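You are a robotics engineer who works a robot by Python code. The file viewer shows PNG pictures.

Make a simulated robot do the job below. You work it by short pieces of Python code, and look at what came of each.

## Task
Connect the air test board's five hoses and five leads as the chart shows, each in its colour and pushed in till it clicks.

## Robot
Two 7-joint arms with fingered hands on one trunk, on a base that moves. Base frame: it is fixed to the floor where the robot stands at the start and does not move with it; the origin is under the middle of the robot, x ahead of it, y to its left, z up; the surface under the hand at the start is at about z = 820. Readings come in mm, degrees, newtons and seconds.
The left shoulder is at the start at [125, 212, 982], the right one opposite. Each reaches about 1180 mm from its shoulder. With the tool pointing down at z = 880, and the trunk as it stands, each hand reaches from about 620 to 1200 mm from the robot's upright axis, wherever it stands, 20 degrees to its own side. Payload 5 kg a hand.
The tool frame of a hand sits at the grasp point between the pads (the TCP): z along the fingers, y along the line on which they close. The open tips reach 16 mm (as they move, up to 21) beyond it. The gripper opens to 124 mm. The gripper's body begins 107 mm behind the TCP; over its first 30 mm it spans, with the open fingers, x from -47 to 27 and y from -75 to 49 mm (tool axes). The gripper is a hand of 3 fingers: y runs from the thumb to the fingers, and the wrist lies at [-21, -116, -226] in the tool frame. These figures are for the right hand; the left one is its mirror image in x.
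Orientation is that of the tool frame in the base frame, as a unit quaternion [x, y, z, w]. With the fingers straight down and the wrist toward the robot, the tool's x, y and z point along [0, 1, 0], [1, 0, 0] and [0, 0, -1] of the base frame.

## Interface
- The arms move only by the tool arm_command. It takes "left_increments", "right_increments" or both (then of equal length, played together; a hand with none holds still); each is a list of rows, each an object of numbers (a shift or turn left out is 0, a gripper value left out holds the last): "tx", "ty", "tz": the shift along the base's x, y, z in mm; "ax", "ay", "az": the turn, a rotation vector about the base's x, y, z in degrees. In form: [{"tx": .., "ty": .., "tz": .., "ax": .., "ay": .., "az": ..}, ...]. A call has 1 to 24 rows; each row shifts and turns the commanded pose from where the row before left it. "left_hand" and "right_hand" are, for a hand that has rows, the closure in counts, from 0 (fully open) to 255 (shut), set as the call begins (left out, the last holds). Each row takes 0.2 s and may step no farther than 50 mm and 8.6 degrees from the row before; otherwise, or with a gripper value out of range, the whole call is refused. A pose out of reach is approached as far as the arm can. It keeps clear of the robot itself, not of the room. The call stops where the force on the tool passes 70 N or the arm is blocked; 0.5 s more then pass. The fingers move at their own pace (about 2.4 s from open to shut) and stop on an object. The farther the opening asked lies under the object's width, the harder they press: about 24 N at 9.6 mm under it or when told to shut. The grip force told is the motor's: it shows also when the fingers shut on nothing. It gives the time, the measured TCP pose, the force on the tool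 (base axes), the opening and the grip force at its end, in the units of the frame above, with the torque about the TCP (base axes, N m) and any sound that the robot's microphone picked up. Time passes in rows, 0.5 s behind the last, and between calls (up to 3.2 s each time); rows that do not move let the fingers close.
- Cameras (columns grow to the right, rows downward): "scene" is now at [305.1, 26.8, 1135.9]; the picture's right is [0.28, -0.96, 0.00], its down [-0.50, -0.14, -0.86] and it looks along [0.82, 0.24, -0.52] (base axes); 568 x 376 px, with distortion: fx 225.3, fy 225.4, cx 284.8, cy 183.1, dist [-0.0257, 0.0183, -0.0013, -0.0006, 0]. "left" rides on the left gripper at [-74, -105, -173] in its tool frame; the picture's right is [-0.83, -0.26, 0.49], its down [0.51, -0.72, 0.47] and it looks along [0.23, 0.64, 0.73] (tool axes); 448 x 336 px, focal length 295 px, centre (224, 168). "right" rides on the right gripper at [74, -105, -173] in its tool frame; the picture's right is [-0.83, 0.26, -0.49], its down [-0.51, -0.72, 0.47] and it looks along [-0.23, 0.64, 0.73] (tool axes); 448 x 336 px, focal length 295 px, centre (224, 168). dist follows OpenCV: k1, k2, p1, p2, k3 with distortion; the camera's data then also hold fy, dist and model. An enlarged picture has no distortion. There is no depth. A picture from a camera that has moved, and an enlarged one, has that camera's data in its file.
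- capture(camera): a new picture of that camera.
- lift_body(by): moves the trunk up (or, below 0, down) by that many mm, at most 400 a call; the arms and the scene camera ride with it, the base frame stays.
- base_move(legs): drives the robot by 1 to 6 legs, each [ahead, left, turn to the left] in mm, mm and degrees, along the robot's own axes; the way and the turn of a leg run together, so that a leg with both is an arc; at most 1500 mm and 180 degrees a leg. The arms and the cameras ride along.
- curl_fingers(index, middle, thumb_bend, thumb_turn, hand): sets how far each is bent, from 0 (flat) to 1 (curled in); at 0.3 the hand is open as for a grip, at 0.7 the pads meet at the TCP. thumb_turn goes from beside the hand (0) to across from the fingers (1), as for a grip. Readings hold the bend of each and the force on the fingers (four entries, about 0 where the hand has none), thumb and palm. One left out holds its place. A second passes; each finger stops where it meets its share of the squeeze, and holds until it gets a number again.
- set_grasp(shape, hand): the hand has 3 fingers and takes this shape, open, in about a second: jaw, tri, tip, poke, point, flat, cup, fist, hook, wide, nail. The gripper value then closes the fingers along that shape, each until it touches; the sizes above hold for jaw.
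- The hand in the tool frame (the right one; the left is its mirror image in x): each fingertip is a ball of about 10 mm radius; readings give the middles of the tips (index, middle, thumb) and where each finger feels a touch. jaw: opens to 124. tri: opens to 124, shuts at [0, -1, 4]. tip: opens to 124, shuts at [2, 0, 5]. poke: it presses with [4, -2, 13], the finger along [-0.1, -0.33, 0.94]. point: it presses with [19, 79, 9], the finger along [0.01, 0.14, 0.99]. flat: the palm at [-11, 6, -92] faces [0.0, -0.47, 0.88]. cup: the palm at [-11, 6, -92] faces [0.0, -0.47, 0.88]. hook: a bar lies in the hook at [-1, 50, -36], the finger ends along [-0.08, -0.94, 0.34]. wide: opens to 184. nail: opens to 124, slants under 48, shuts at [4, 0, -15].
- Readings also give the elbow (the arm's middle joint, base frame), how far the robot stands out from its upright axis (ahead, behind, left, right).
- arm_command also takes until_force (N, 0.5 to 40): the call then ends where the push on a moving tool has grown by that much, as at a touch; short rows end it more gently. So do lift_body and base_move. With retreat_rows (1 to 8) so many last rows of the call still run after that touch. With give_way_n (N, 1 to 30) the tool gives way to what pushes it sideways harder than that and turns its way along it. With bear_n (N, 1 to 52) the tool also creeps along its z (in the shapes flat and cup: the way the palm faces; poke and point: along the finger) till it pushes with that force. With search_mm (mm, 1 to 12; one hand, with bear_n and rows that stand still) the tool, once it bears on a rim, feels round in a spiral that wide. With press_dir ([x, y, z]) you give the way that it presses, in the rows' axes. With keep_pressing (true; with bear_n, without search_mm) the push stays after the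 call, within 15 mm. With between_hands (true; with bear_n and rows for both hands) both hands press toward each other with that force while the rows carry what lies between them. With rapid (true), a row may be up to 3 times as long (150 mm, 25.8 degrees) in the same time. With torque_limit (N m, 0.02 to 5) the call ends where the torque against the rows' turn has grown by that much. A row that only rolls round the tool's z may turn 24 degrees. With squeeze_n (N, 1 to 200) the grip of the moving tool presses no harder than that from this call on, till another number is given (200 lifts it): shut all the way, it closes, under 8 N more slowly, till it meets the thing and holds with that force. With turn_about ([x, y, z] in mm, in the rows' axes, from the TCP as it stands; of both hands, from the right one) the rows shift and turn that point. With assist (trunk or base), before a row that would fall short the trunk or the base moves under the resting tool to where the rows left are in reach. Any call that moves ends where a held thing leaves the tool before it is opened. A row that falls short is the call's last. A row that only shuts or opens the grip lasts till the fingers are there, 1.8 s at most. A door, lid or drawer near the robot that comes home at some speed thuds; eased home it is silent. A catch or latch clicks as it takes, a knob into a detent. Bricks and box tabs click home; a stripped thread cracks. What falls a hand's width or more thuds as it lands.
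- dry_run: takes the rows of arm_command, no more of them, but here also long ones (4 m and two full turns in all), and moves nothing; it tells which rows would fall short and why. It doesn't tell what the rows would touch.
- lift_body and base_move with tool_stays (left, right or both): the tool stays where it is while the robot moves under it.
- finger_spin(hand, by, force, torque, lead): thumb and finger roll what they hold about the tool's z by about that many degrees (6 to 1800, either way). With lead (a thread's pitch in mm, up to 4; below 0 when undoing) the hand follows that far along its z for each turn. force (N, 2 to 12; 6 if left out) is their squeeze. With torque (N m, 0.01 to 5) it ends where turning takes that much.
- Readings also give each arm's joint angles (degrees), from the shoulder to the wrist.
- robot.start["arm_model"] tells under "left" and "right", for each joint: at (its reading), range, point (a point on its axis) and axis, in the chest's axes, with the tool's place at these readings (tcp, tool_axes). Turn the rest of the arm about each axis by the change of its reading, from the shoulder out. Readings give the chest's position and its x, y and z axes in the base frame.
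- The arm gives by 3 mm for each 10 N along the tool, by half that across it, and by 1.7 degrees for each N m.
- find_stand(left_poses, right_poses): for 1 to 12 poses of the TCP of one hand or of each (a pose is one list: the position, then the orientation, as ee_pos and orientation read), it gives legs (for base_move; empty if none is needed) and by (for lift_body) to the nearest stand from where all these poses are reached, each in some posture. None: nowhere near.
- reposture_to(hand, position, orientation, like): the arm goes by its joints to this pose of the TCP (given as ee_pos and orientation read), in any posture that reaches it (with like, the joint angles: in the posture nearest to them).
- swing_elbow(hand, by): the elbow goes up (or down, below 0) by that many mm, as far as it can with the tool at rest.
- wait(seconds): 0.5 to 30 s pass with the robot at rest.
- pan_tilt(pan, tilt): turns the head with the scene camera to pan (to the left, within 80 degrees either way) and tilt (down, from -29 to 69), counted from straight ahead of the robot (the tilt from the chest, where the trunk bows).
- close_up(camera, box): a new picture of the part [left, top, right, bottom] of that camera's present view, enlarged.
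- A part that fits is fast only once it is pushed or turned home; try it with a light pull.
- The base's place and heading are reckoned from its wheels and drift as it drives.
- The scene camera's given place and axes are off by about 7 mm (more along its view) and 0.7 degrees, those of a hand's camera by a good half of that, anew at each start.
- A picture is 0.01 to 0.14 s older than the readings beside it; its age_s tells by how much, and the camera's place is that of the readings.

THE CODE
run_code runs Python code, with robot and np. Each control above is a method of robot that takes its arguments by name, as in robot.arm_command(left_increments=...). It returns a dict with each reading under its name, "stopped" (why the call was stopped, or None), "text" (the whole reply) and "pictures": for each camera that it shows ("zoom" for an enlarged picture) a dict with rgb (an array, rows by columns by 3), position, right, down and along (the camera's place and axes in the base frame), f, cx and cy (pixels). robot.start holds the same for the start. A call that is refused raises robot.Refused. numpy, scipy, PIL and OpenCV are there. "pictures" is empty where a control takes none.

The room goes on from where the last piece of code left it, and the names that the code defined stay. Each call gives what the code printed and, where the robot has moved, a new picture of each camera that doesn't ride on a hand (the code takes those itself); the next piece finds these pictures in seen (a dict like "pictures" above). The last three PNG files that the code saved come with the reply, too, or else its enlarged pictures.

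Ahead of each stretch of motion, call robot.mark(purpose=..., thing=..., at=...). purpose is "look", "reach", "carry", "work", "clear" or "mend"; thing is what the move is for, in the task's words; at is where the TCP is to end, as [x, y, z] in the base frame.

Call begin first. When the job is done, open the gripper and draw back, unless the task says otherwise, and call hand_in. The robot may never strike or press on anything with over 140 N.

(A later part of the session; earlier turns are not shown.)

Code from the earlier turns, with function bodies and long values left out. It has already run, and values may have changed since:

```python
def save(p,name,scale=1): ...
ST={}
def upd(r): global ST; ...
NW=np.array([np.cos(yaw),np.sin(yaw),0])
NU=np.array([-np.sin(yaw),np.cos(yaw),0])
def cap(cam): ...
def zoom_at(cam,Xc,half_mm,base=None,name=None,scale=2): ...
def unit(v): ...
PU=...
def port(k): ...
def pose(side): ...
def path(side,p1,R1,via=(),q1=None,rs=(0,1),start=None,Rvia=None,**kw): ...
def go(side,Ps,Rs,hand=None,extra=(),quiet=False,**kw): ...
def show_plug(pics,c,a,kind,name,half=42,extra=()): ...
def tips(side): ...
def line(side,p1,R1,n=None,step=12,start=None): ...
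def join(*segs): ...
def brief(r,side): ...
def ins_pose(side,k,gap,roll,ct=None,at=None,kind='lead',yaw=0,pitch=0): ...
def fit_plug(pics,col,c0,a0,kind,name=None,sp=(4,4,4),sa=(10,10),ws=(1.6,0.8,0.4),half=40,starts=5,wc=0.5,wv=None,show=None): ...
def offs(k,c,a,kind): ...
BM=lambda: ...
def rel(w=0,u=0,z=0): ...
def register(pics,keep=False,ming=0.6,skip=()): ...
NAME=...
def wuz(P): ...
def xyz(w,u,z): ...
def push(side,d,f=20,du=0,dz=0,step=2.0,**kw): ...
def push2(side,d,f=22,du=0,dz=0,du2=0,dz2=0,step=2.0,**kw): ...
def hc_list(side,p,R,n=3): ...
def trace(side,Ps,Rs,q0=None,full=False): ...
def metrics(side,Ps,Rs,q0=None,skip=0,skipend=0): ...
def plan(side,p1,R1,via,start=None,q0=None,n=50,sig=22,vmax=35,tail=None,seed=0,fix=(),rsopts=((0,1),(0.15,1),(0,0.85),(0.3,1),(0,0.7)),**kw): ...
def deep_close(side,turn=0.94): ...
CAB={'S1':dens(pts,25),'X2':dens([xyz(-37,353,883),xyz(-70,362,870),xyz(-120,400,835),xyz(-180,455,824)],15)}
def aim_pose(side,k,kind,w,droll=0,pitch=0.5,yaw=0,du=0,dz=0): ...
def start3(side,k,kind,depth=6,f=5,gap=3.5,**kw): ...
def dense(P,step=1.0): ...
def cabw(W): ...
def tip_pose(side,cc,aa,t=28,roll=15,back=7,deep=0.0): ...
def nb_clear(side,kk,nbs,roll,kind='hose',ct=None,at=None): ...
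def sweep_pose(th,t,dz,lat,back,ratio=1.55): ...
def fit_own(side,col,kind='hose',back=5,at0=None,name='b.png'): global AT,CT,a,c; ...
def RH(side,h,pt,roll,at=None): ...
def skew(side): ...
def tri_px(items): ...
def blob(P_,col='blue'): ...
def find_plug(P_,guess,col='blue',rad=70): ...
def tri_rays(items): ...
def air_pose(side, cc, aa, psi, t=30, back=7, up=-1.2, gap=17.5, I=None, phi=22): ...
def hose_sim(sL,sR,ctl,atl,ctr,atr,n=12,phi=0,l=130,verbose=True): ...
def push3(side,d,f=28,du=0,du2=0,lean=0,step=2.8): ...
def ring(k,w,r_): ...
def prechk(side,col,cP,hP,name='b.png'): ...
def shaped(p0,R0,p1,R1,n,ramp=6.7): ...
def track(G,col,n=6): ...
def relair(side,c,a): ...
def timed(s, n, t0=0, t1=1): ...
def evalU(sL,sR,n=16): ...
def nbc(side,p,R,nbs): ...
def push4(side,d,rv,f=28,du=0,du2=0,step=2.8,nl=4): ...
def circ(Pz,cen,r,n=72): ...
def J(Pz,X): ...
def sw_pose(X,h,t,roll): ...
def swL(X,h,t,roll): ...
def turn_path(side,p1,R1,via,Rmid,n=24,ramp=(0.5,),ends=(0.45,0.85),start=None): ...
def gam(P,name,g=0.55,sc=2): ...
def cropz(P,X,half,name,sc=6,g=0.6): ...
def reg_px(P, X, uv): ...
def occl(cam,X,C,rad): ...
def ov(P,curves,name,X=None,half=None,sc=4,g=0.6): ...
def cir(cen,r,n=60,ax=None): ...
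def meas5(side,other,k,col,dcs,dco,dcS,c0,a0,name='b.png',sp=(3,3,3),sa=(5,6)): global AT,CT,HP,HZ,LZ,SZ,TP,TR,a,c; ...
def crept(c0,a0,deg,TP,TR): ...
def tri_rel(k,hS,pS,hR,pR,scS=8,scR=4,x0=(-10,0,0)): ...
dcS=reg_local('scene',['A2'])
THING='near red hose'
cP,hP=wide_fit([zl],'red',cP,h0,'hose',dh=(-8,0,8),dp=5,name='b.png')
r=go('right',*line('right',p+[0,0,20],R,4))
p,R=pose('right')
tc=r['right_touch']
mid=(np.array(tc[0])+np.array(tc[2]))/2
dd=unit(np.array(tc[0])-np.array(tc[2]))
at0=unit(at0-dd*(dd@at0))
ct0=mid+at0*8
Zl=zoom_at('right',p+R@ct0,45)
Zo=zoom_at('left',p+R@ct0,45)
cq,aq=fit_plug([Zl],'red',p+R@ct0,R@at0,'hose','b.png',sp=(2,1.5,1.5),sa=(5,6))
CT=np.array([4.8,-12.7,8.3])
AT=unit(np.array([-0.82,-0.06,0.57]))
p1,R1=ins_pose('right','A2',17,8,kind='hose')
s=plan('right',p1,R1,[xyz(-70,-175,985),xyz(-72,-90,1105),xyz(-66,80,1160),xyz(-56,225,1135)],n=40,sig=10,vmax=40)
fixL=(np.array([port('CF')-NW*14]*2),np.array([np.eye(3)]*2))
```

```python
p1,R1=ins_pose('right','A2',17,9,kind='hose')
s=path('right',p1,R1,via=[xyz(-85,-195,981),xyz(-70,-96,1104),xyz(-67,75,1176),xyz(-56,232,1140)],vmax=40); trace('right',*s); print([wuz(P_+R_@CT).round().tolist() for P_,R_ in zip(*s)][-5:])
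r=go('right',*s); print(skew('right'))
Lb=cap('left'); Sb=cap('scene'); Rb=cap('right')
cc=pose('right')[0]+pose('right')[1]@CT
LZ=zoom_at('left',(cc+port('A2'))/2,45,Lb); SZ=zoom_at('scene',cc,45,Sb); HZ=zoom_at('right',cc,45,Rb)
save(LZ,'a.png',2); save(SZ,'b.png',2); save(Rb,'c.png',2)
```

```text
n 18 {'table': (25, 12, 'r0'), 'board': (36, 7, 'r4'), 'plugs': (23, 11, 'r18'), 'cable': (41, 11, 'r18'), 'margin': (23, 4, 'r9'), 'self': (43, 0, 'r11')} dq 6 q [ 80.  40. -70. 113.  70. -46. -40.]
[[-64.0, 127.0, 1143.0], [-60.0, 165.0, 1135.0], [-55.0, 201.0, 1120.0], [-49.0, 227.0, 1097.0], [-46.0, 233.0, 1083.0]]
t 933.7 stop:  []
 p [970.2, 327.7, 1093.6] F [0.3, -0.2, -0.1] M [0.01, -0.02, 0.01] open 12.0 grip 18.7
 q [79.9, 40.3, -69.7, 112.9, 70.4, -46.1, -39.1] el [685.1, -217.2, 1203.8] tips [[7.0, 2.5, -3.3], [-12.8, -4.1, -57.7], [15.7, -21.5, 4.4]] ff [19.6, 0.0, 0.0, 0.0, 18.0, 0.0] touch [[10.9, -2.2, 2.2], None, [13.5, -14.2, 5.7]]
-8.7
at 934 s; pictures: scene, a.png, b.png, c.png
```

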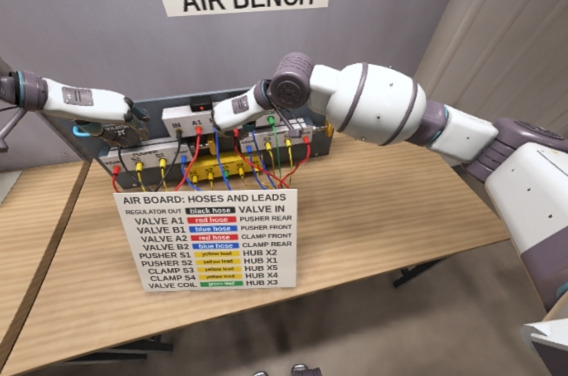

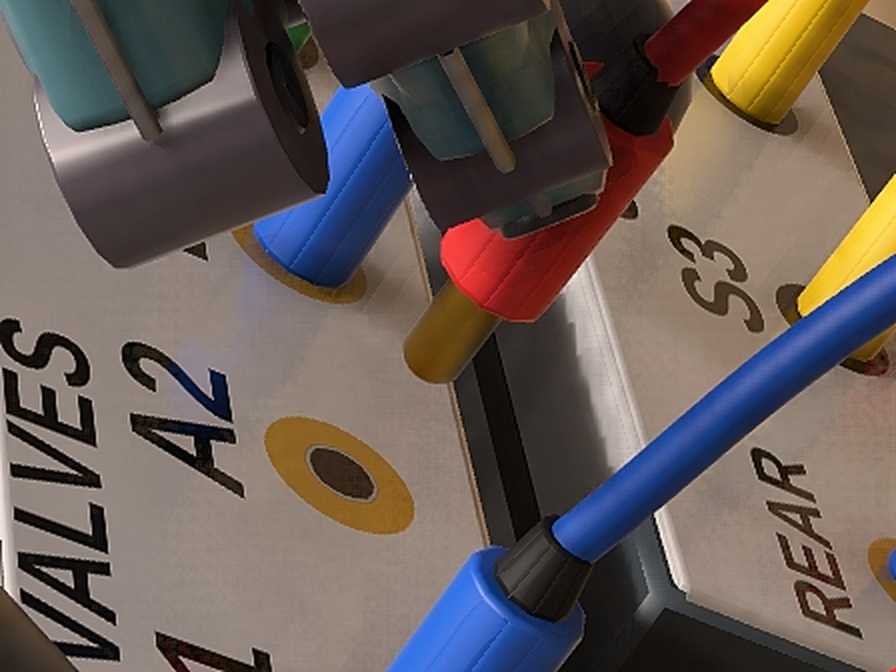

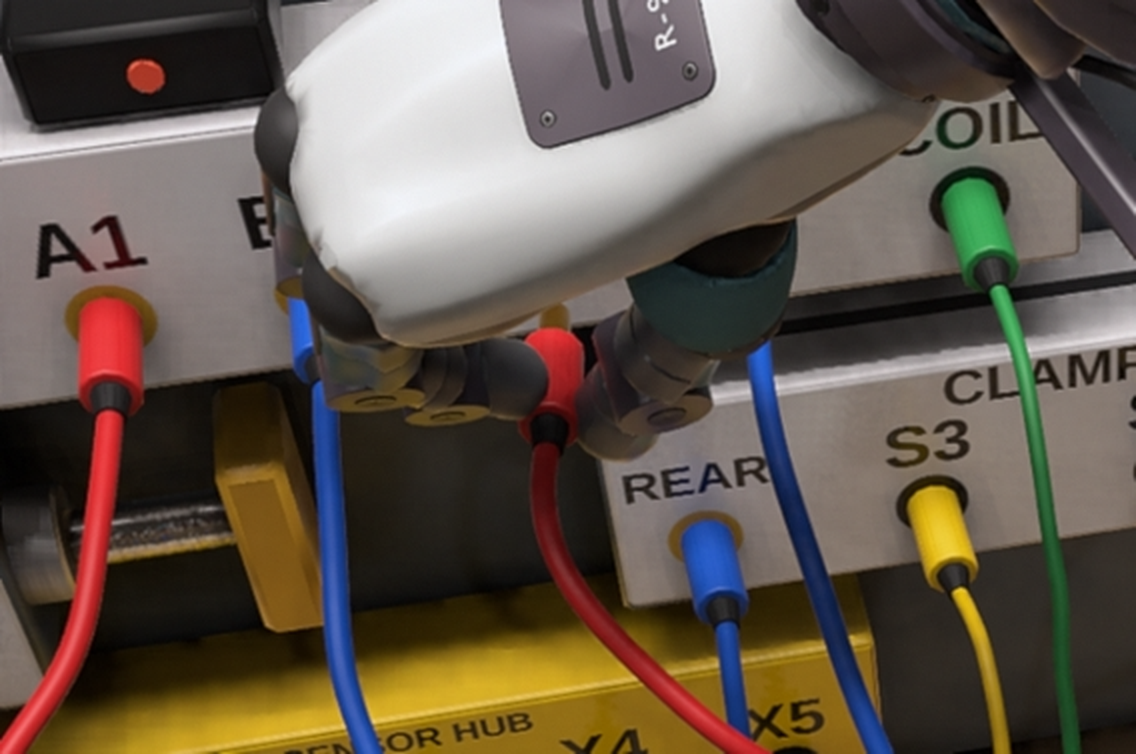

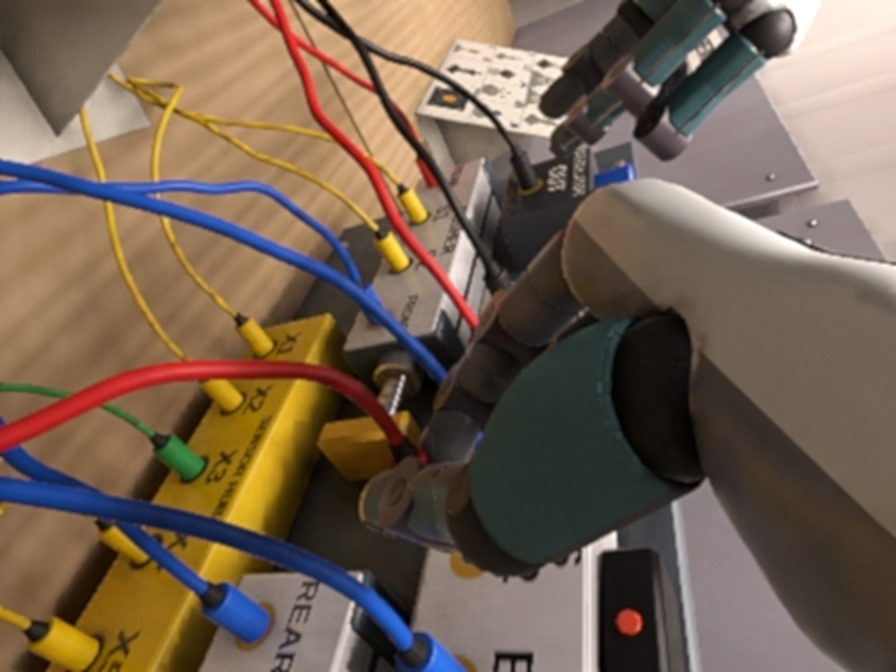

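```python
register([LZ],skip=tuple(k_ for k_ in PU if k_!='A2')); dcL=LZ['dc'].copy()
SZ['dc']=dcS
TP,TR=pose('right')
c,a=fit_plug([LZ,SZ],'red',TP+TR@(CT+[0,3,0]),TR@AT,'hose','b.png',sp=(3,3,3),sa=(6,6)); offs('A2',c,a,'hose'); CT,AT=TR.T@(c-TP),TR.T@a; print(CT,AT,relair('right',c,a))
ov(SZ,[cir(port(k_),10.6) for k_ in ('A1','CR','COIL','S3')],'a.png',sc=2)
for droll in (-4,0,4):
    pa,Ra=aim_pose('right','A2','hose',15,droll=droll,pitch=2,yaw=0); print(droll,hc_list('right',pa,Ra),nbc('right',pa,Ra,['B1','B2']))
```

```text
reg left ['A2'] [ 0.9   0.    0.05 -0.    0.1   0.01] rms 0.08
fit shift [-1.16  2.04 -2.57 -6.8   0.74] score 0.44 2nd [ 0.01 -0.01 -0.01 -0.07 -0.06]
tip-port: w -18.31 u -0.61 z -1.88 axis yaw -7.3 pitch 0.6
[ 7.26 -7.92  9.99] [-0.82 -0.18  0.54] [(np.float64(-8.8), np.float64(14.4)), (np.float64(-7.6), np.float64(15.1))]
-4 [(11, 15.8), (17, 16.2), (13, 18.2)] {'B1': (19, 12), 'B2': (20, 11)}
0 [(11, 15.8), (17, 16.2), (13, 18.6)] {'B1': (23, 12), 'B2': (17, 11)}
4 [(11, 15.7), (17, 16.2), (13, 19.2)] {'B1': (27, 12), 'B2': (14, 11)}
at 934 s; pictures: b.png, a.png
```

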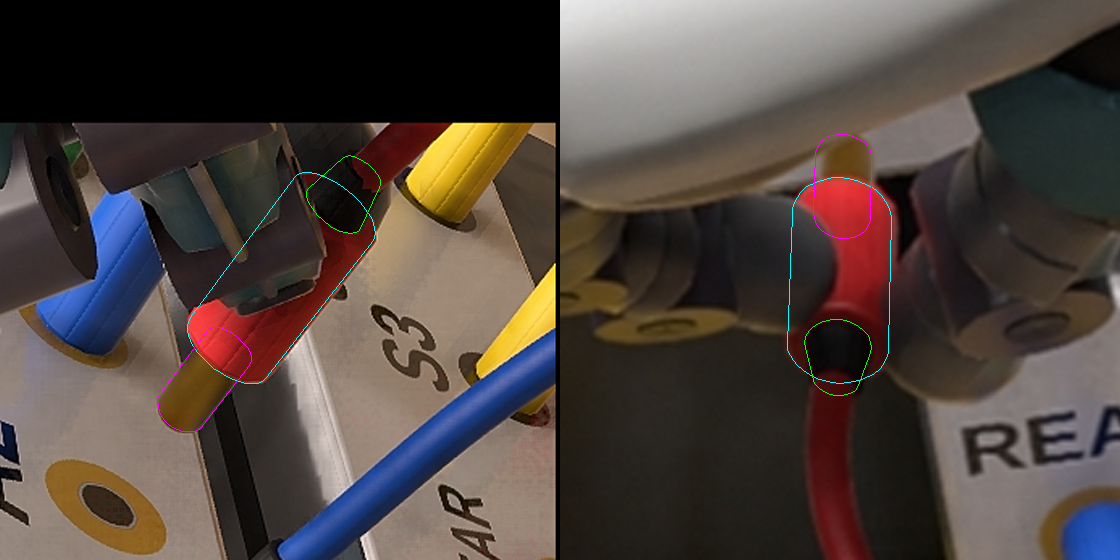

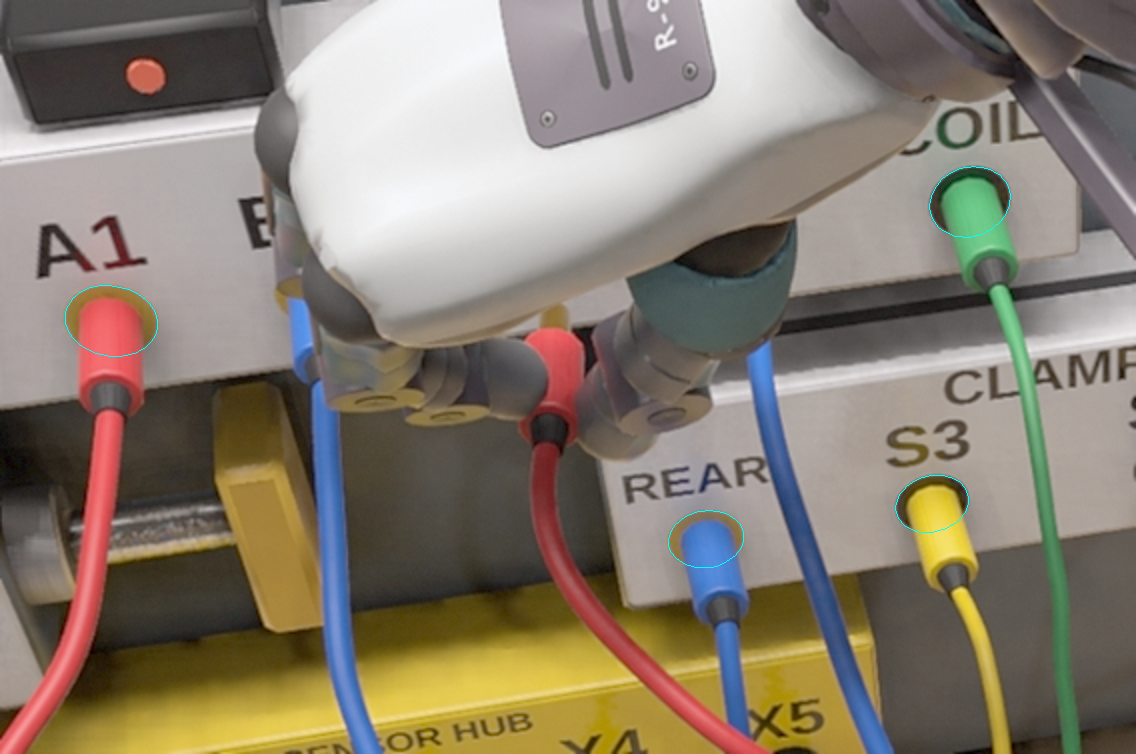

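```python
pa,Ra=aim_pose('right','A2','hose',-4.5,droll=0,pitch=1.0,yaw=0)
robot.mark(purpose='carry',thing='near red hose to VALVE A2',at=[float(x) for x in pa.round()])
r=go('right',*line('right',pa,Ra,3,start=(TP,TR)),until_force=4)
TP,TR=pose('right'); cc=TP+TR@CT
LZ=zoom_at('left',(cc+port('A2'))/2,45,Lb); SZ=zoom_at('scene',cc,45,Sb); SZ['dc']=dcS
register([LZ],skip=tuple(k_ for k_ in PU if k_!='A2')); dcL=LZ['dc'].copy()
c,a=fit_plug([LZ,SZ],'red',cc,TR@AT,'hose','b.png',sp=(3,3,3),sa=(4,4)); offs('A2',c,a,'hose'); CT,AT=TR.T@(c-TP),TR.T@a; print(CT,AT)
ov(LZ,[cir(port('A2'),10.6),cir(port('A2'),4.3)],'a.png',sc=2)
```

```text
t 935.0 stop:  []
 p [982.3, 326.0, 1094.2] F [-0.6, 0.2, -0.8] M [-0.02, 0.01, -0.01] open 11.9 grip 18.0
 q [80.6, 40.0, -69.3, 108.4, 82.9, -46.0, -55.0] el [688.5, -215.0, 1207.8] tips [[6.7, 2.5, -2.4], [-12.8, -4.1, -57.7], [17.3, -20.0, 5.5]] ff [19.5, 0.1, 0.0, 0.1, 17.0, 0.0] touch [[10.5, -0.7, 3.6], None, [14.9, -13.2, 4.9]]
reg left ['A2'] [ 1.01  0.08  0.07 -0.01  0.11  0.01] rms 0.09
fit shift [ 0.67  0.24  0.48 -3.94  2.73] score 0.47 2nd [-0.    0.01  0.01  0.03 -0.01]
tip-port: w -4.74 u -1.39 z 0.78 axis yaw -3.8 pitch 3.6
[ 6.42 -7.74 10.  ] [-0.84 -0.24  0.49]
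at 935 s; pictures: scene, b.png, a.png
```

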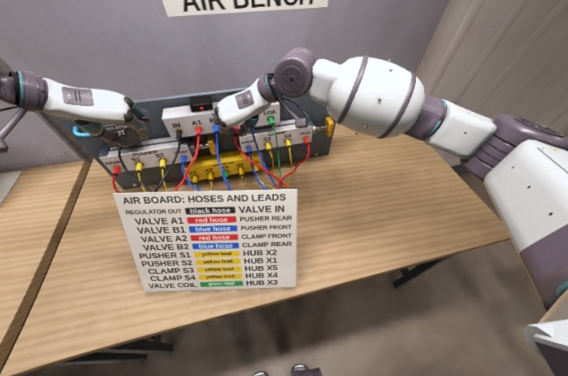

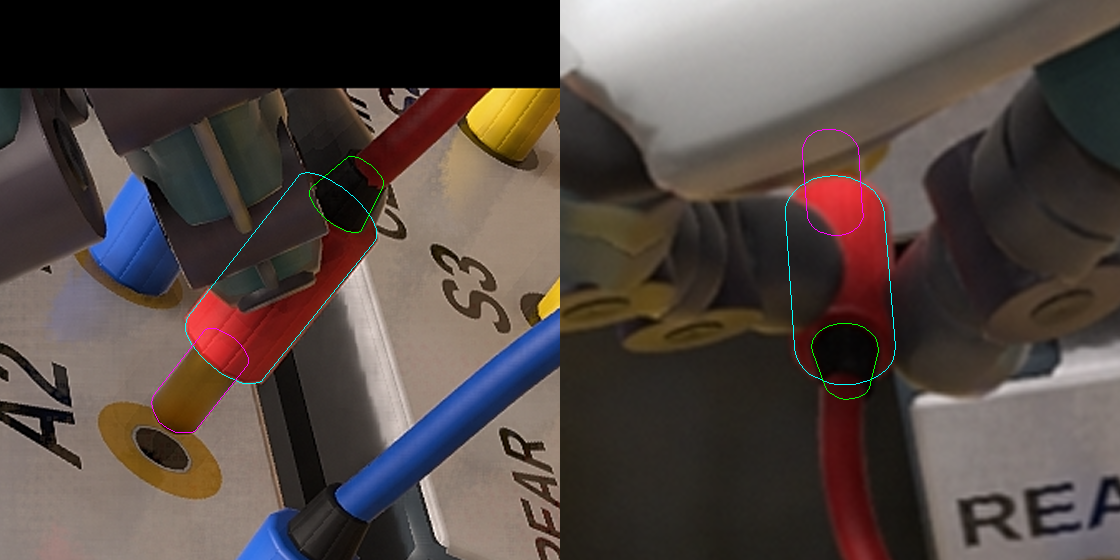

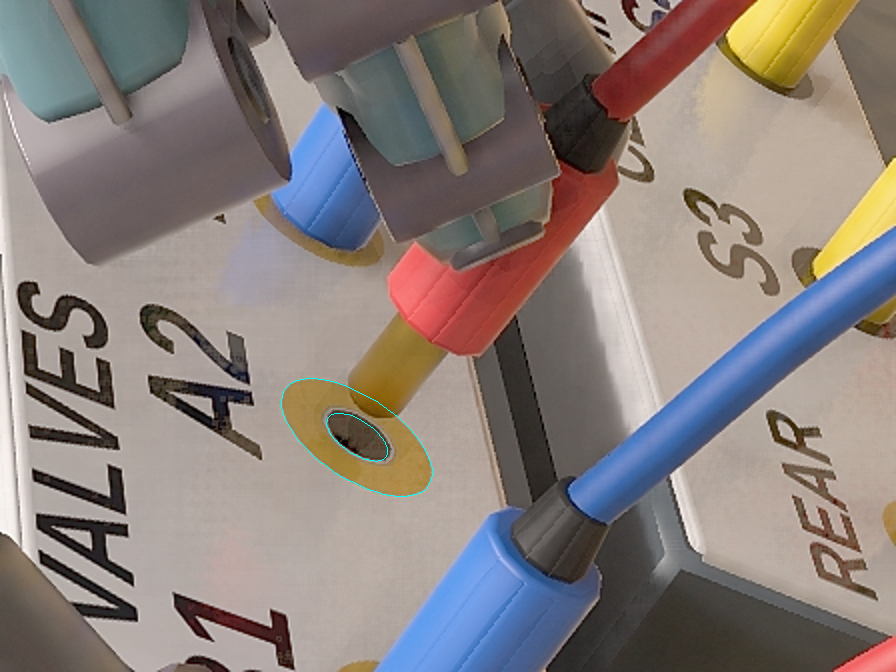

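```python
r=start3('right','A2','hose',depth=9,f=4.5,gap=3.0,pitch=2.0,yaw=0,du=0.3,dz=-0.4); print(skew('right'))
TP,TR=pose('right'); cc=TP+TR@CT
LZ=zoom_at('left',(cc+port('A2'))/2,45,Lb); SZ=zoom_at('scene',cc,45,Sb); SZ['dc']=dcS; LZ['dc']=dcL
c,a=fit_plug([LZ,SZ],'red',cc,TR@AT,'hose','b.png',sp=(3,3,3),sa=(4,4)); offs('A2',c,a,'hose'); CT,AT=TR.T@(c-TP),TR.T@a; print(CT,AT,relair('right',c,a))
ov(LZ,[cir(port('A2'),10.6),cir(port('A2'),4.3)],'a.png',sc=2)
```

```text
t 937.6 stop: stopped in row 9 (right hand): the force on the tool changed by as much as was asked; the commanded pose now lies on the row's line, as far along as the tool go []
 p [992.2, 327.4, 1095.1] F [0.0, -0.6, 0.0] M [-0.03, -0.05, 0.02] open 11.1 grip 16.5
 q [80.9, 38.4, -68.3, 104.2, 90.3, -48.9, -62.9] el [695.3, -199.6, 1204.7] tips [[7.3, 4.4, -1.3], [-12.8, -4.1, -57.7], [19.0, -18.0, 4.2]] ff [17.3, 0.1, 0.0, 0.0, 16.1, 0.1] touch [[11.8, 1.3, 6.2], None, [17.0, -11.0, 6.5]]
 F [-0.05 -0.6   0.  ]
-11.7
fit shift [-1.73  1.65 -1.86 -4.79  3.05] score 0.44 2nd [ 0.01 -0.02 -0.02  0.15  0.1 ]
tip-port: w 3.51 u 0.37 z 0.38 axis yaw -4.7 pitch 4.9
[ 8.62 -5.97 11.11] [-0.85 -0.31  0.42] [(np.float64(-7.3), np.float64(14.5)), (np.float64(-8.0), np.float64(15.3))]
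at 938 s; pictures: scene, b.png, a.png
```

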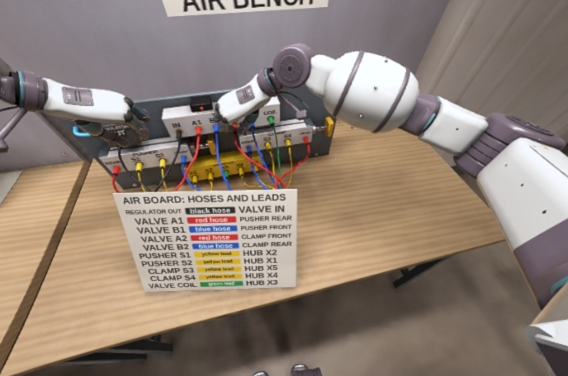

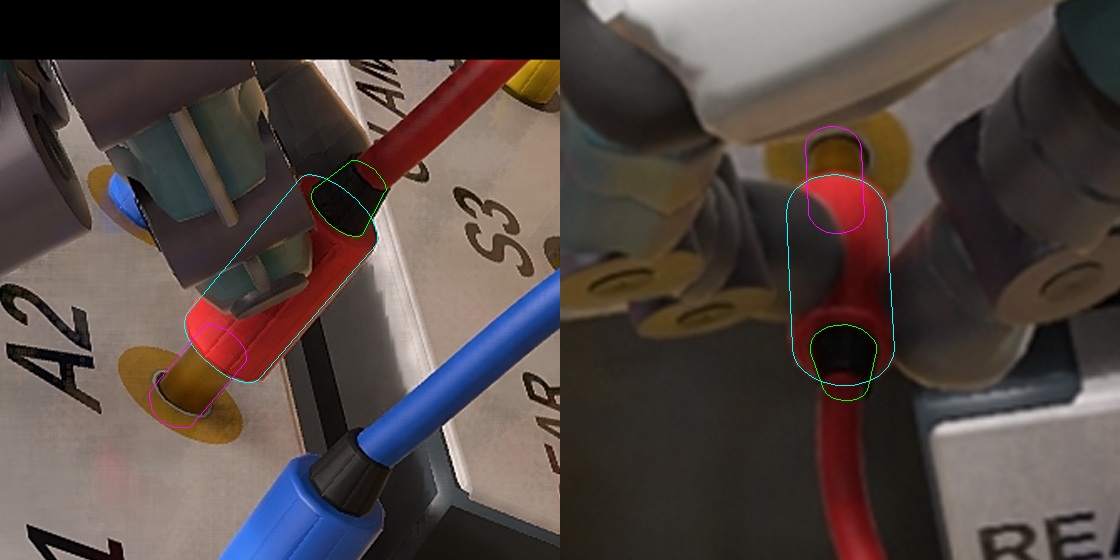

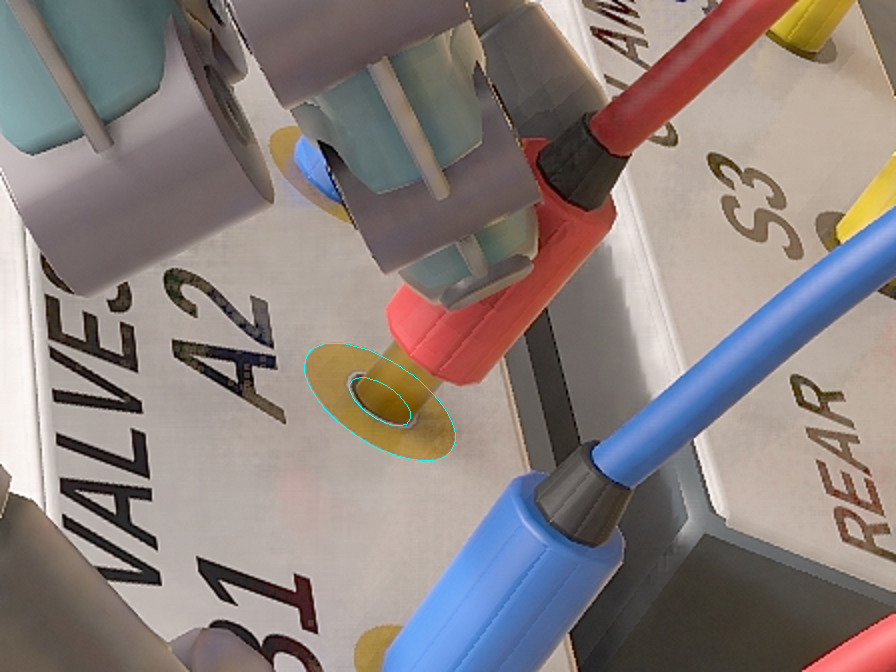

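```python
r=push2('right',15,f=15,du=-2.6,dz=1.3,du2=-1.3,dz2=0.3,step=2.8); print(skew('right'),r['right_touch'])
TP,TR=pose('right'); cc=port('A2')-NW*19
LZ=zoom_at('left',(cc+port('A2'))/2,45,Lb); SZ=zoom_at('scene',cc,45,Sb); SZ['dc']=dcS; LZ['dc']=dcL
c,a=fit_plug([LZ,SZ],'red',cc,NW,'hose','b.png',sp=(3,1.5,1.5),sa=(4,4)); offs('A2',c,a,'hose'); CT,AT=TR.T@(c-TP),TR.T@a; print(CT,AT,relair('right',c,a),hc_list('right',TP,TR))
ov(LZ,[cir(port('A2'),10.6),cir(port('A2'),4.3)],'a.png',sc=2)
```

```text
stop None [] F(wuz) [-10.98  -0.4    1.1 ] M [-0.04, 0.13, 0.02] open 11.2 grip 17.6 p [1001.8, 325.4, 1097.2] tips [7.3, 6.7, -0.4] [20.5, -15.7, 3.4] ff [18.4, 0.0, 0.0, 0.0, 17.5, 0.1]
-13.2 [[11.3, 2.6, 8.1], None, [20.3, -8.6, 5.2]]
fit shift [-1.    1.49 -3.01 -2.5   2.03] score 0.33 2nd [-0.    0.03  0.    0.02 -0.04]
tip-port: w 8.96 u 0.23 z -1.99 axis yaw -2.5 pitch 2.0
[13.42 -3.81 11.86] [-0.84 -0.28  0.47] [(np.float64(-3.6), np.float64(16.9)), (np.float64(-6.5), np.float64(14.9))] [(11, 12.2), (17, 15.4), (13, 20.2)]
at 940 s; pictures: scene, b.png, a.png
```

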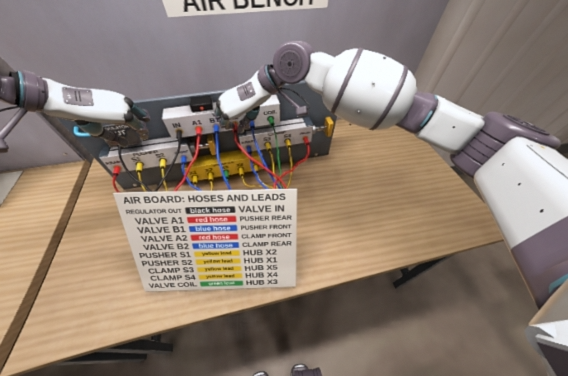

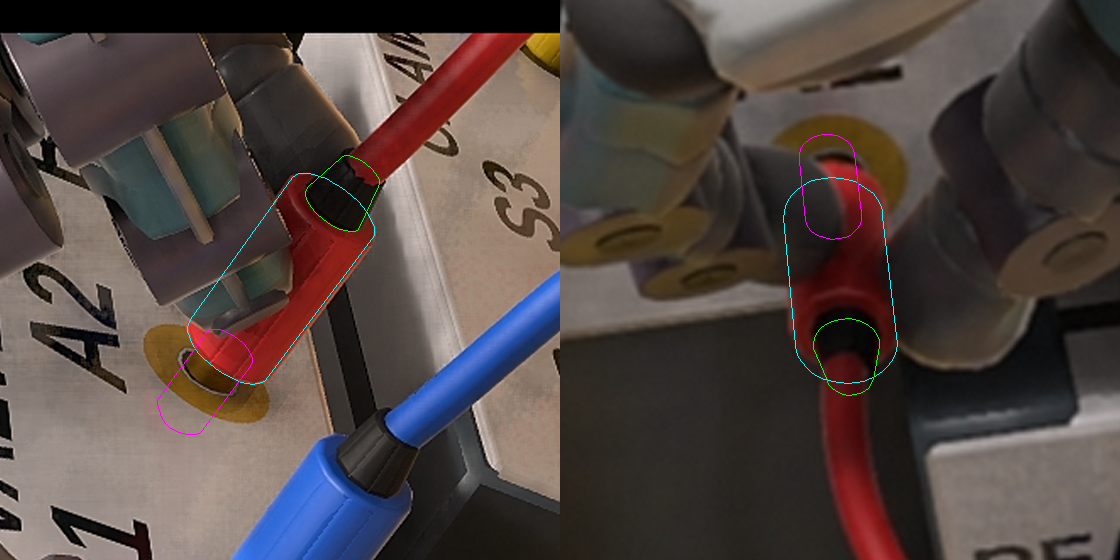

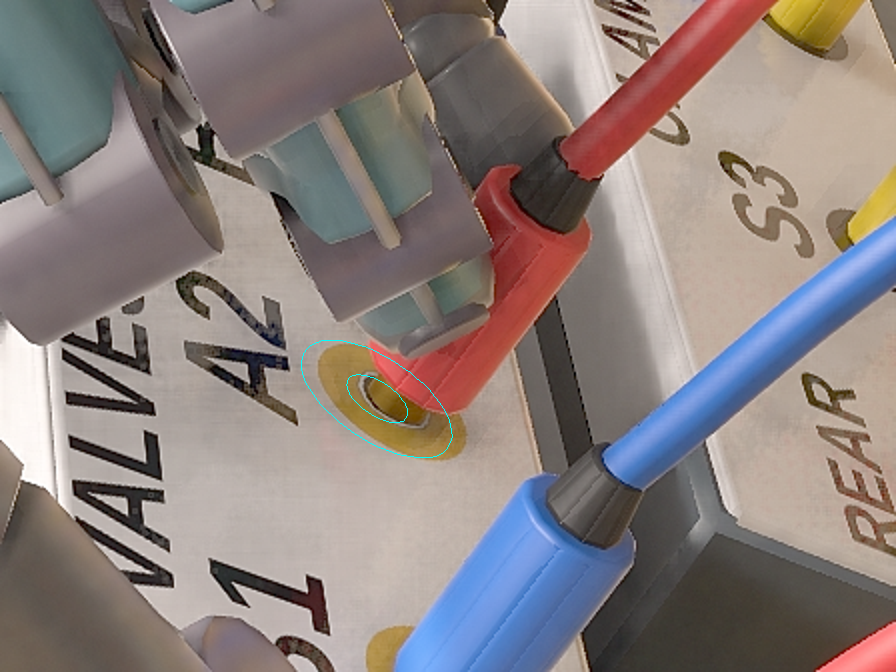

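```python
r=push2('right',10,f=13,du=-0.7,dz=-0.5,du2=-0.6,step=2.5); print(skew('right'),r['right_touch'])
TP,TR=pose('right'); cc=port('A2')-NW*15
LZ=zoom_at('left',(cc+port('A2'))/2,30,Lb); SZ=zoom_at('scene',cc,45,Sb)
save(LZ,'a.png',2); cropz(SZ,cc,60,'b.png',7,g=0.8); print(hc_list('right',TP,TR))
```

```text
stop None [] F(wuz) [-17.63  -0.6    3.2 ] M [-0.07, 0.24, 0.13] open 12.0 grip 18.7 p [1009.2, 323.7, 1097.5] tips [7.3, 6.4, 0.2] [26.3, -13.1, 1.5] ff [18.5, 0.1, 0.0, 0.0, 18.7, 0.0]
-19.0 [[11.5, 4.9, 9.9], None, [24.7, -5.6, 3.5]]
[(11, 4.8), (17, 8.2), (13, 13.3)]
at 941 s; pictures: scene, a.png, b.png
```

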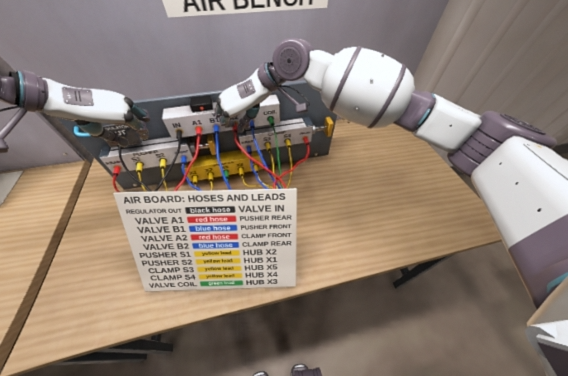

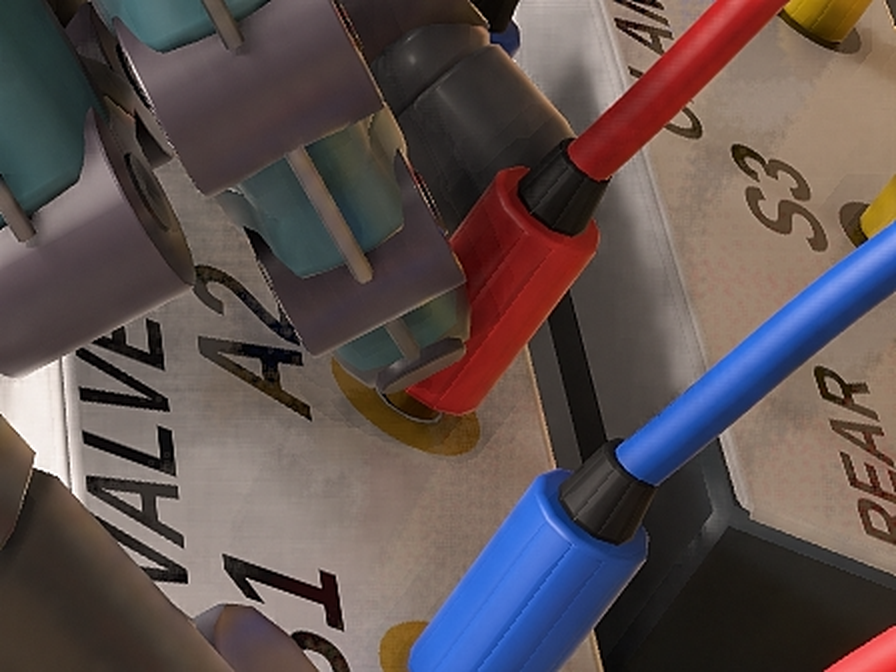

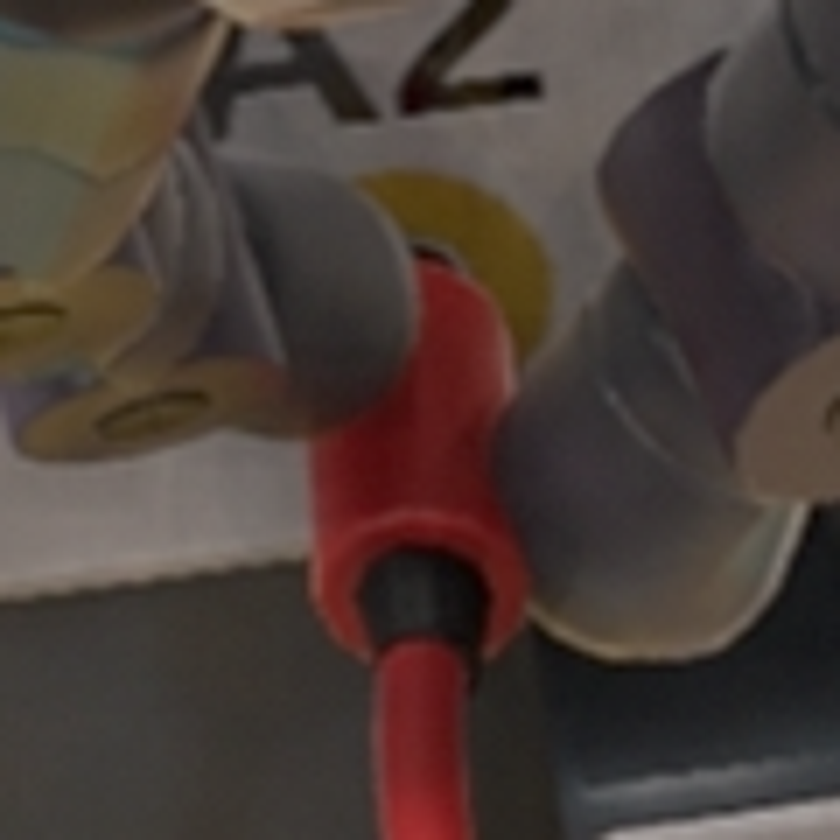

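```python
pt,Rt,ctt,att=tip_pose('right',port('A2')-NW*18.4,NW,t=28,roll=5,back=8.0)
print(nbc('right',pt+NW*5,Rt,['B1','B2']),hc_list('right',pt+NW*8,Rt))
robot.mark(purpose='mend',thing='near red hose plug at VALVE A2: regrip after the pads slid',at=[float(x) for x in pt.round()])
r=push('right',-10,f=30,step=3.4)
p,R=pose('right'); cc=port('A2')-NW*18.2
print([((p+R@np.array(t)-cc)@BM()).round(1) for t in ([7,11,4.9],[14,-29,5])],[((t-cc)@BM()).round(1) for t in tips('right')])
```

```text
{'B1': (19, 12), 'B2': (12, 11)} [(13, 10.1), (17, 13.4), (11, 23.0)]
stop None [] F(wuz) [-1.26 -0.59  6.5 ] M [-0.02, 0.04, 0.09] open 11.9 grip 19.0 p [1009.0, 323.5, 1098.0] tips [7.3, 6.4, 0.2] [25.2, -13.2, 2.3] ff [20.2, 0.0, 0.0, 0.0, 17.7, 0.0]
[array([ 3.3, 12.5,  8.8]), array([  7.5, -26.9,   0.1])] [array([ 1.8,  6.9, 12. ]), array([ -9. , -13.9,  69.6]), array([ -7., -14.,  -2.])]
at 942 s; pictures: scene
```

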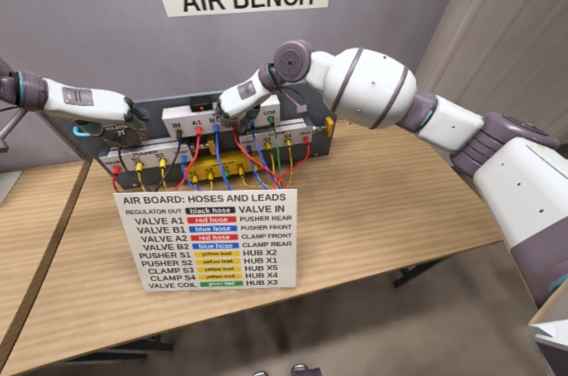

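```python
r=upd(robot.curl_fingers(hand='right',index=0.68,thumb_bend=0.60,thumb_turn=0.89)); brief(r,'right')
print([((t-cc)@BM()).round(1) for t in tips('right')])
p,R=pose('right')
s=line('right',pt,Rt,4)
for P_,R_ in zip(*s):
    T_=[P_+R_@np.array(ST['right_fingertips'][i]) for i in (0,2)]
    print([((t-cc)@BM()).round(1).tolist() for t in T_],[round(np.linalg.norm(((t-cc)@BM())[1:]),1) for t in T_],nbc('right',P_,R_,['B1','B2']))
LZ=zoom_at('left',(cc+port('A2'))/2,30,Lb); save(LZ,'a.png',2)
```

```text
t 943.2 stop:  []
 p [1009.0, 324.5, 1094.6] F [0.5, 1.0, 0.5] M [0.01, 0.01, 0.0] open 27.2 grip 0.2
 q [80.8, 37.6, -67.4, 101.6, 91.7, -49.8, -65.5] el [700.3, -197.1, 1206.4] tips [[7.5, 13.1, 4.8], [-12.8, -4.1, -57.7], [18.2, -26.7, 4.1]] ff [0.0, 0.1, 0.0, 0.1, 0.0, 0.0] touch None
[array([ 2.5, 15.4,  5.4]), array([ -9.1, -12.6,  66.2]), array([  3. , -24.6,  -4.5])]
[[2.5, 15.4, 5.4], [3.0, -24.6, -4.5]] [np.float64(16.3), np.float64(25.0)] {'B1': (26, 12), 'B2': (16, 11)}
[[-1.4, 15.1, 3.6], [-3.5, -24.9, -5.9]] [np.float64(15.6), np.float64(25.6)] {'B1': (24, 12), 'B2': (15, 11)}
[[-5.4, 14.8, 1.8], [-10.1, -25.1, -7.2]] [np.float64(14.9), np.float64(26.1)] {'B1': (22, 12), 'B2': (14, 11)}
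[[-9.3, 14.5, -0.0], [-16.6, -25.2, -8.5]] [np.float64(14.5), np.float64(26.6)] {'B1': (20, 12), 'B2': (13, 11)}
[[-13.2, 14.1, -1.9], [-23.0, -25.1, -9.8]] [np.float64(14.2), np.float64(27.0)] {'B1': (19, 12), 'B2': (12, 11)}
at 943 s; pictures: scene, a.png
```

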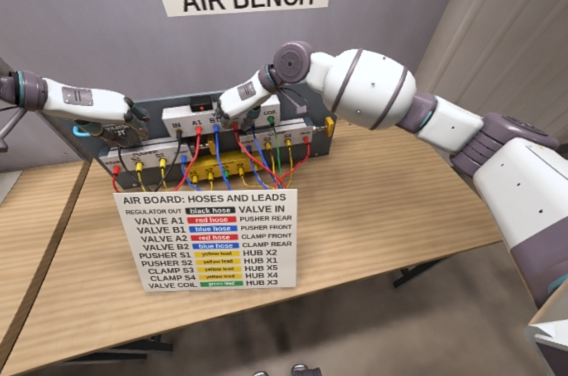

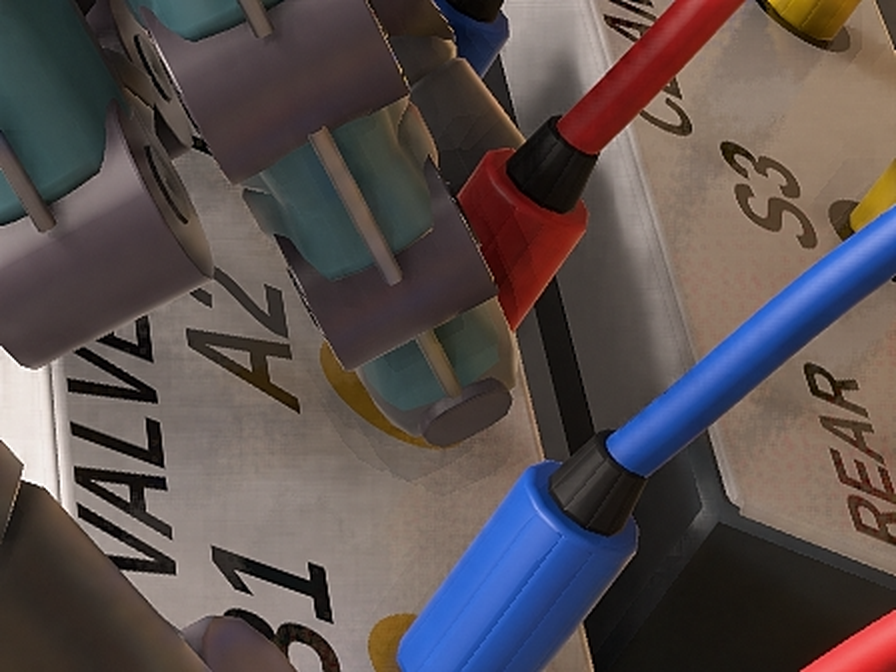

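```python
p,R=pose('right'); p_=p+NU*3.5-NW*1.0; pt2=pt+NU*4.5-NW*1.0
r=go('right',*join(line('right',p_,R,1),line('right',pt2,Rt,4,start=(p_,R))))
p,R=pose('right'); tgt=pt+NU*0.8
r=go('right',*join((np.array([p,p]),np.array([R,R])),line('right',tgt,Rt,2,start=(p,R))),hand=192)
LZ=zoom_at('left',port('A2')-NW*14,35); register([LZ],skip=tuple(k_ for k_ in PU if k_!='A2')); SZ=zoom_at('scene',cc,45); SZ['dc']=dcS
cc,aa=fit_plug([LZ,SZ],'red',port('A2')-NW*18.5,NW,'hose','b.png',sp=(3,0.7,0.7),sa=(4,4)); offs('A2',cc,aa,'hose')
print([((t-cc)@BM()).round(1) for t in tips('right')])
```

```text
t 944.6 stop:  []
 p [989.8, 324.2, 1087.1] F [0.5, 1.1, 0.0] M [0.0, -0.04, 0.03] open 27.6 grip 0.1
 q [83.1, 38.0, -71.4, 107.2, 76.0, -50.3, -38.3] el [701.3, -201.8, 1220.2] tips [[7.5, 13.1, 4.8], [-12.8, -4.1, -57.7], [18.1, -28.1, 4.2]] ff [0.1, 0.1, 0.1, 0.0, 0.0, 0.1] touch None
t 945.9 stop:  []
 p [990.4, 321.0, 1087.7] F [-0.7, -0.1, 0.5] M [0.0, 0.01, -0.01] open 28.2 grip 0.0
 q [83.0, 38.2, -71.2, 106.9, 77.1, -50.4, -38.9] el [699.8, -201.8, 1219.1] tips [[2.2, 24.8, 6.2], [-12.8, -4.1, -57.7], [-0.5, -26.0, 3.6]] ff [0.0, 0.0, 0.1, 0.0, 0.1, 0.0] touch None
reg left ['A2'] [ 0.62 -0.17  0.01  0.02  0.07  0.01] rms 0.06
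fit shift [-0.23 -0.5  -0.63  1.32  4.51] score 0.35 2nd [-0.02  0.02  0.02 -0.01 -0.02]
tip-port: w 10.17 u 0.17 z 1.65 axis yaw 1.3 pitch 4.5
[array([-8. , 26.7,  1.5]), array([-24.3,  -7.7,  62.2]), array([ -6.9, -24.2,   0.5])]
at 946 s; pictures: scene, b.png
```

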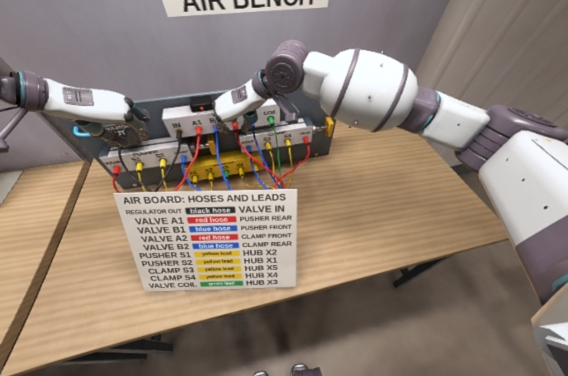

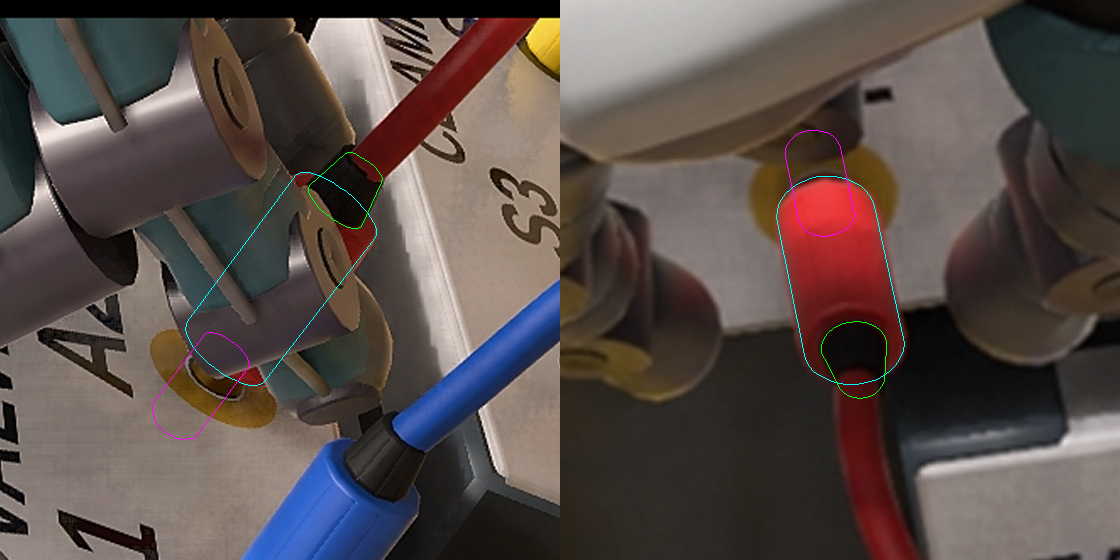

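```python
r=upd(robot.arm_command(right_increments=[rel(0,0,0)],right_hand=255)); brief(r,'right')
print([((t-cc)@BM()).round(1) for t in tips('right')], np.array(r['right_force'])@BM())
LZ=zoom_at('left',port('A2')-NW*14,35); register([LZ],skip=tuple(k_ for k_ in PU if k_!='A2')); SZ=zoom_at('scene',cc,45); SZ['dc']=dcS
cc,aa=fit_plug([LZ,SZ],'red',cc,NW,'hose','b.png',sp=(3,0.9,0.9),sa=(4,4)); offs('A2',cc,aa,'hose')
```

```text
t 947.4 stop:  []
 p [990.7, 320.8, 1087.3] F [0.3, -0.7, -0.2] M [0.03, -0.04, -0.05] open 7.5 grip 24.3
 q [83.0, 38.2, -71.2, 106.9, 77.0, -50.4, -38.9] el [700.3, -203.2, 1219.1] tips [[2.6, 11.1, 5.4], [-12.4, -3.8, -63.5], [-0.1, -16.4, 3.5]] ff [22.0, 0.1, 0.0, 0.1, 23.1, 0.1] touch [[2.9, 5.1, 5.2], None, [0.9, -9.3, 4.1]]
[array([-8.5, 12.8,  0.4]), array([-27.1,  -8.1,  66.8]), array([ -7. , -14.8,   0.8])] [ 0.24 -0.72 -0.2 ]
reg left ['A2'] [ 0.08  0.    0.01 -0.    0.01  0.  ] rms 0.01
fit shift [ 0.03 -0.55 -0.2   2.02  3.18] score 0.32 2nd [-0.03  0.02 -0.   -0.01 -0.12]
tip-port: w 10.24 u -0.03 z 0.78 axis yaw 2.0 pitch 3.2
at 947 s; pictures: scene, b.png
```

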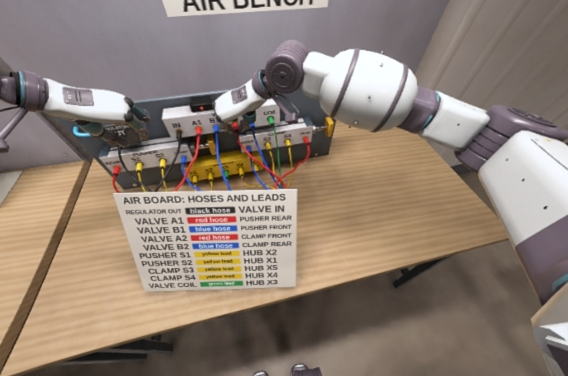

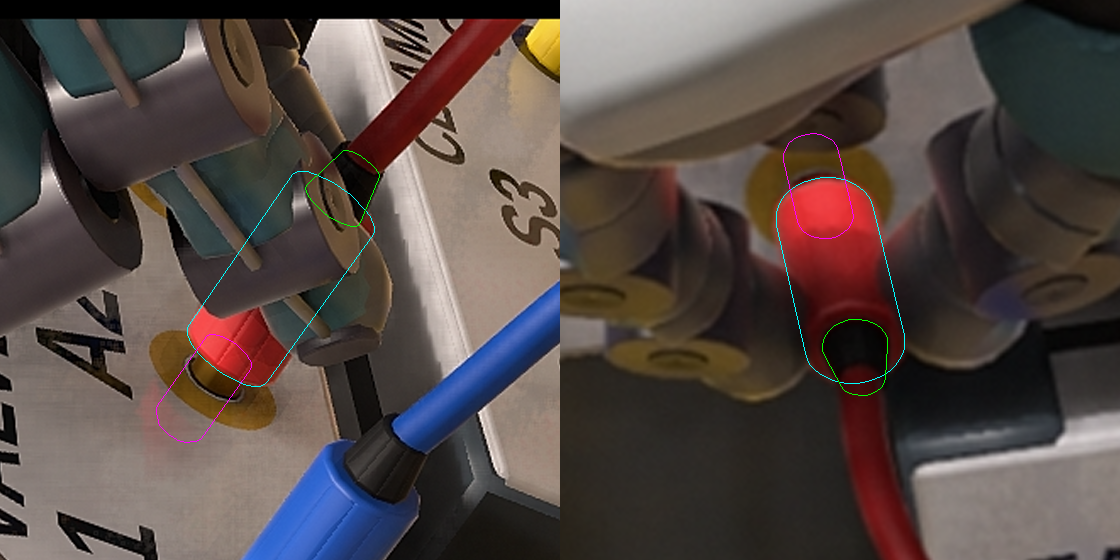

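```python
robot.mark(purpose='work',thing=THING+' into '+NAME['A2'],at=[float(x) for x in (pose('right')[0]+NW*9).round()])
r=push2('right',17.5,f=26,du=0.2,dz=0.5,step=2.8)
LZ=zoom_at('left',port('A2')-NW*14,30); save(LZ,'a.png',2); SZ=zoom_at('scene',port('A2')-NW*14,45); cropz(SZ,port('A2')-NW*14,60,'b.png',7,g=0.8)
```

```text
stop None ['heard: snap'] F(wuz) [-22.02  -2.51  -0.3 ] M [-0.06, 0.14, 0.03] open 6.7 grip 23.9 p [1000.1, 323.1, 1089.2] tips [2.6, 11.1, 5.4] [2.4, -17.3, 4.1] ff [24.9, 0.0, 0.0, 0.0, 27.1, 0.1]
at 949 s; pictures: scene, a.png, b.png
```

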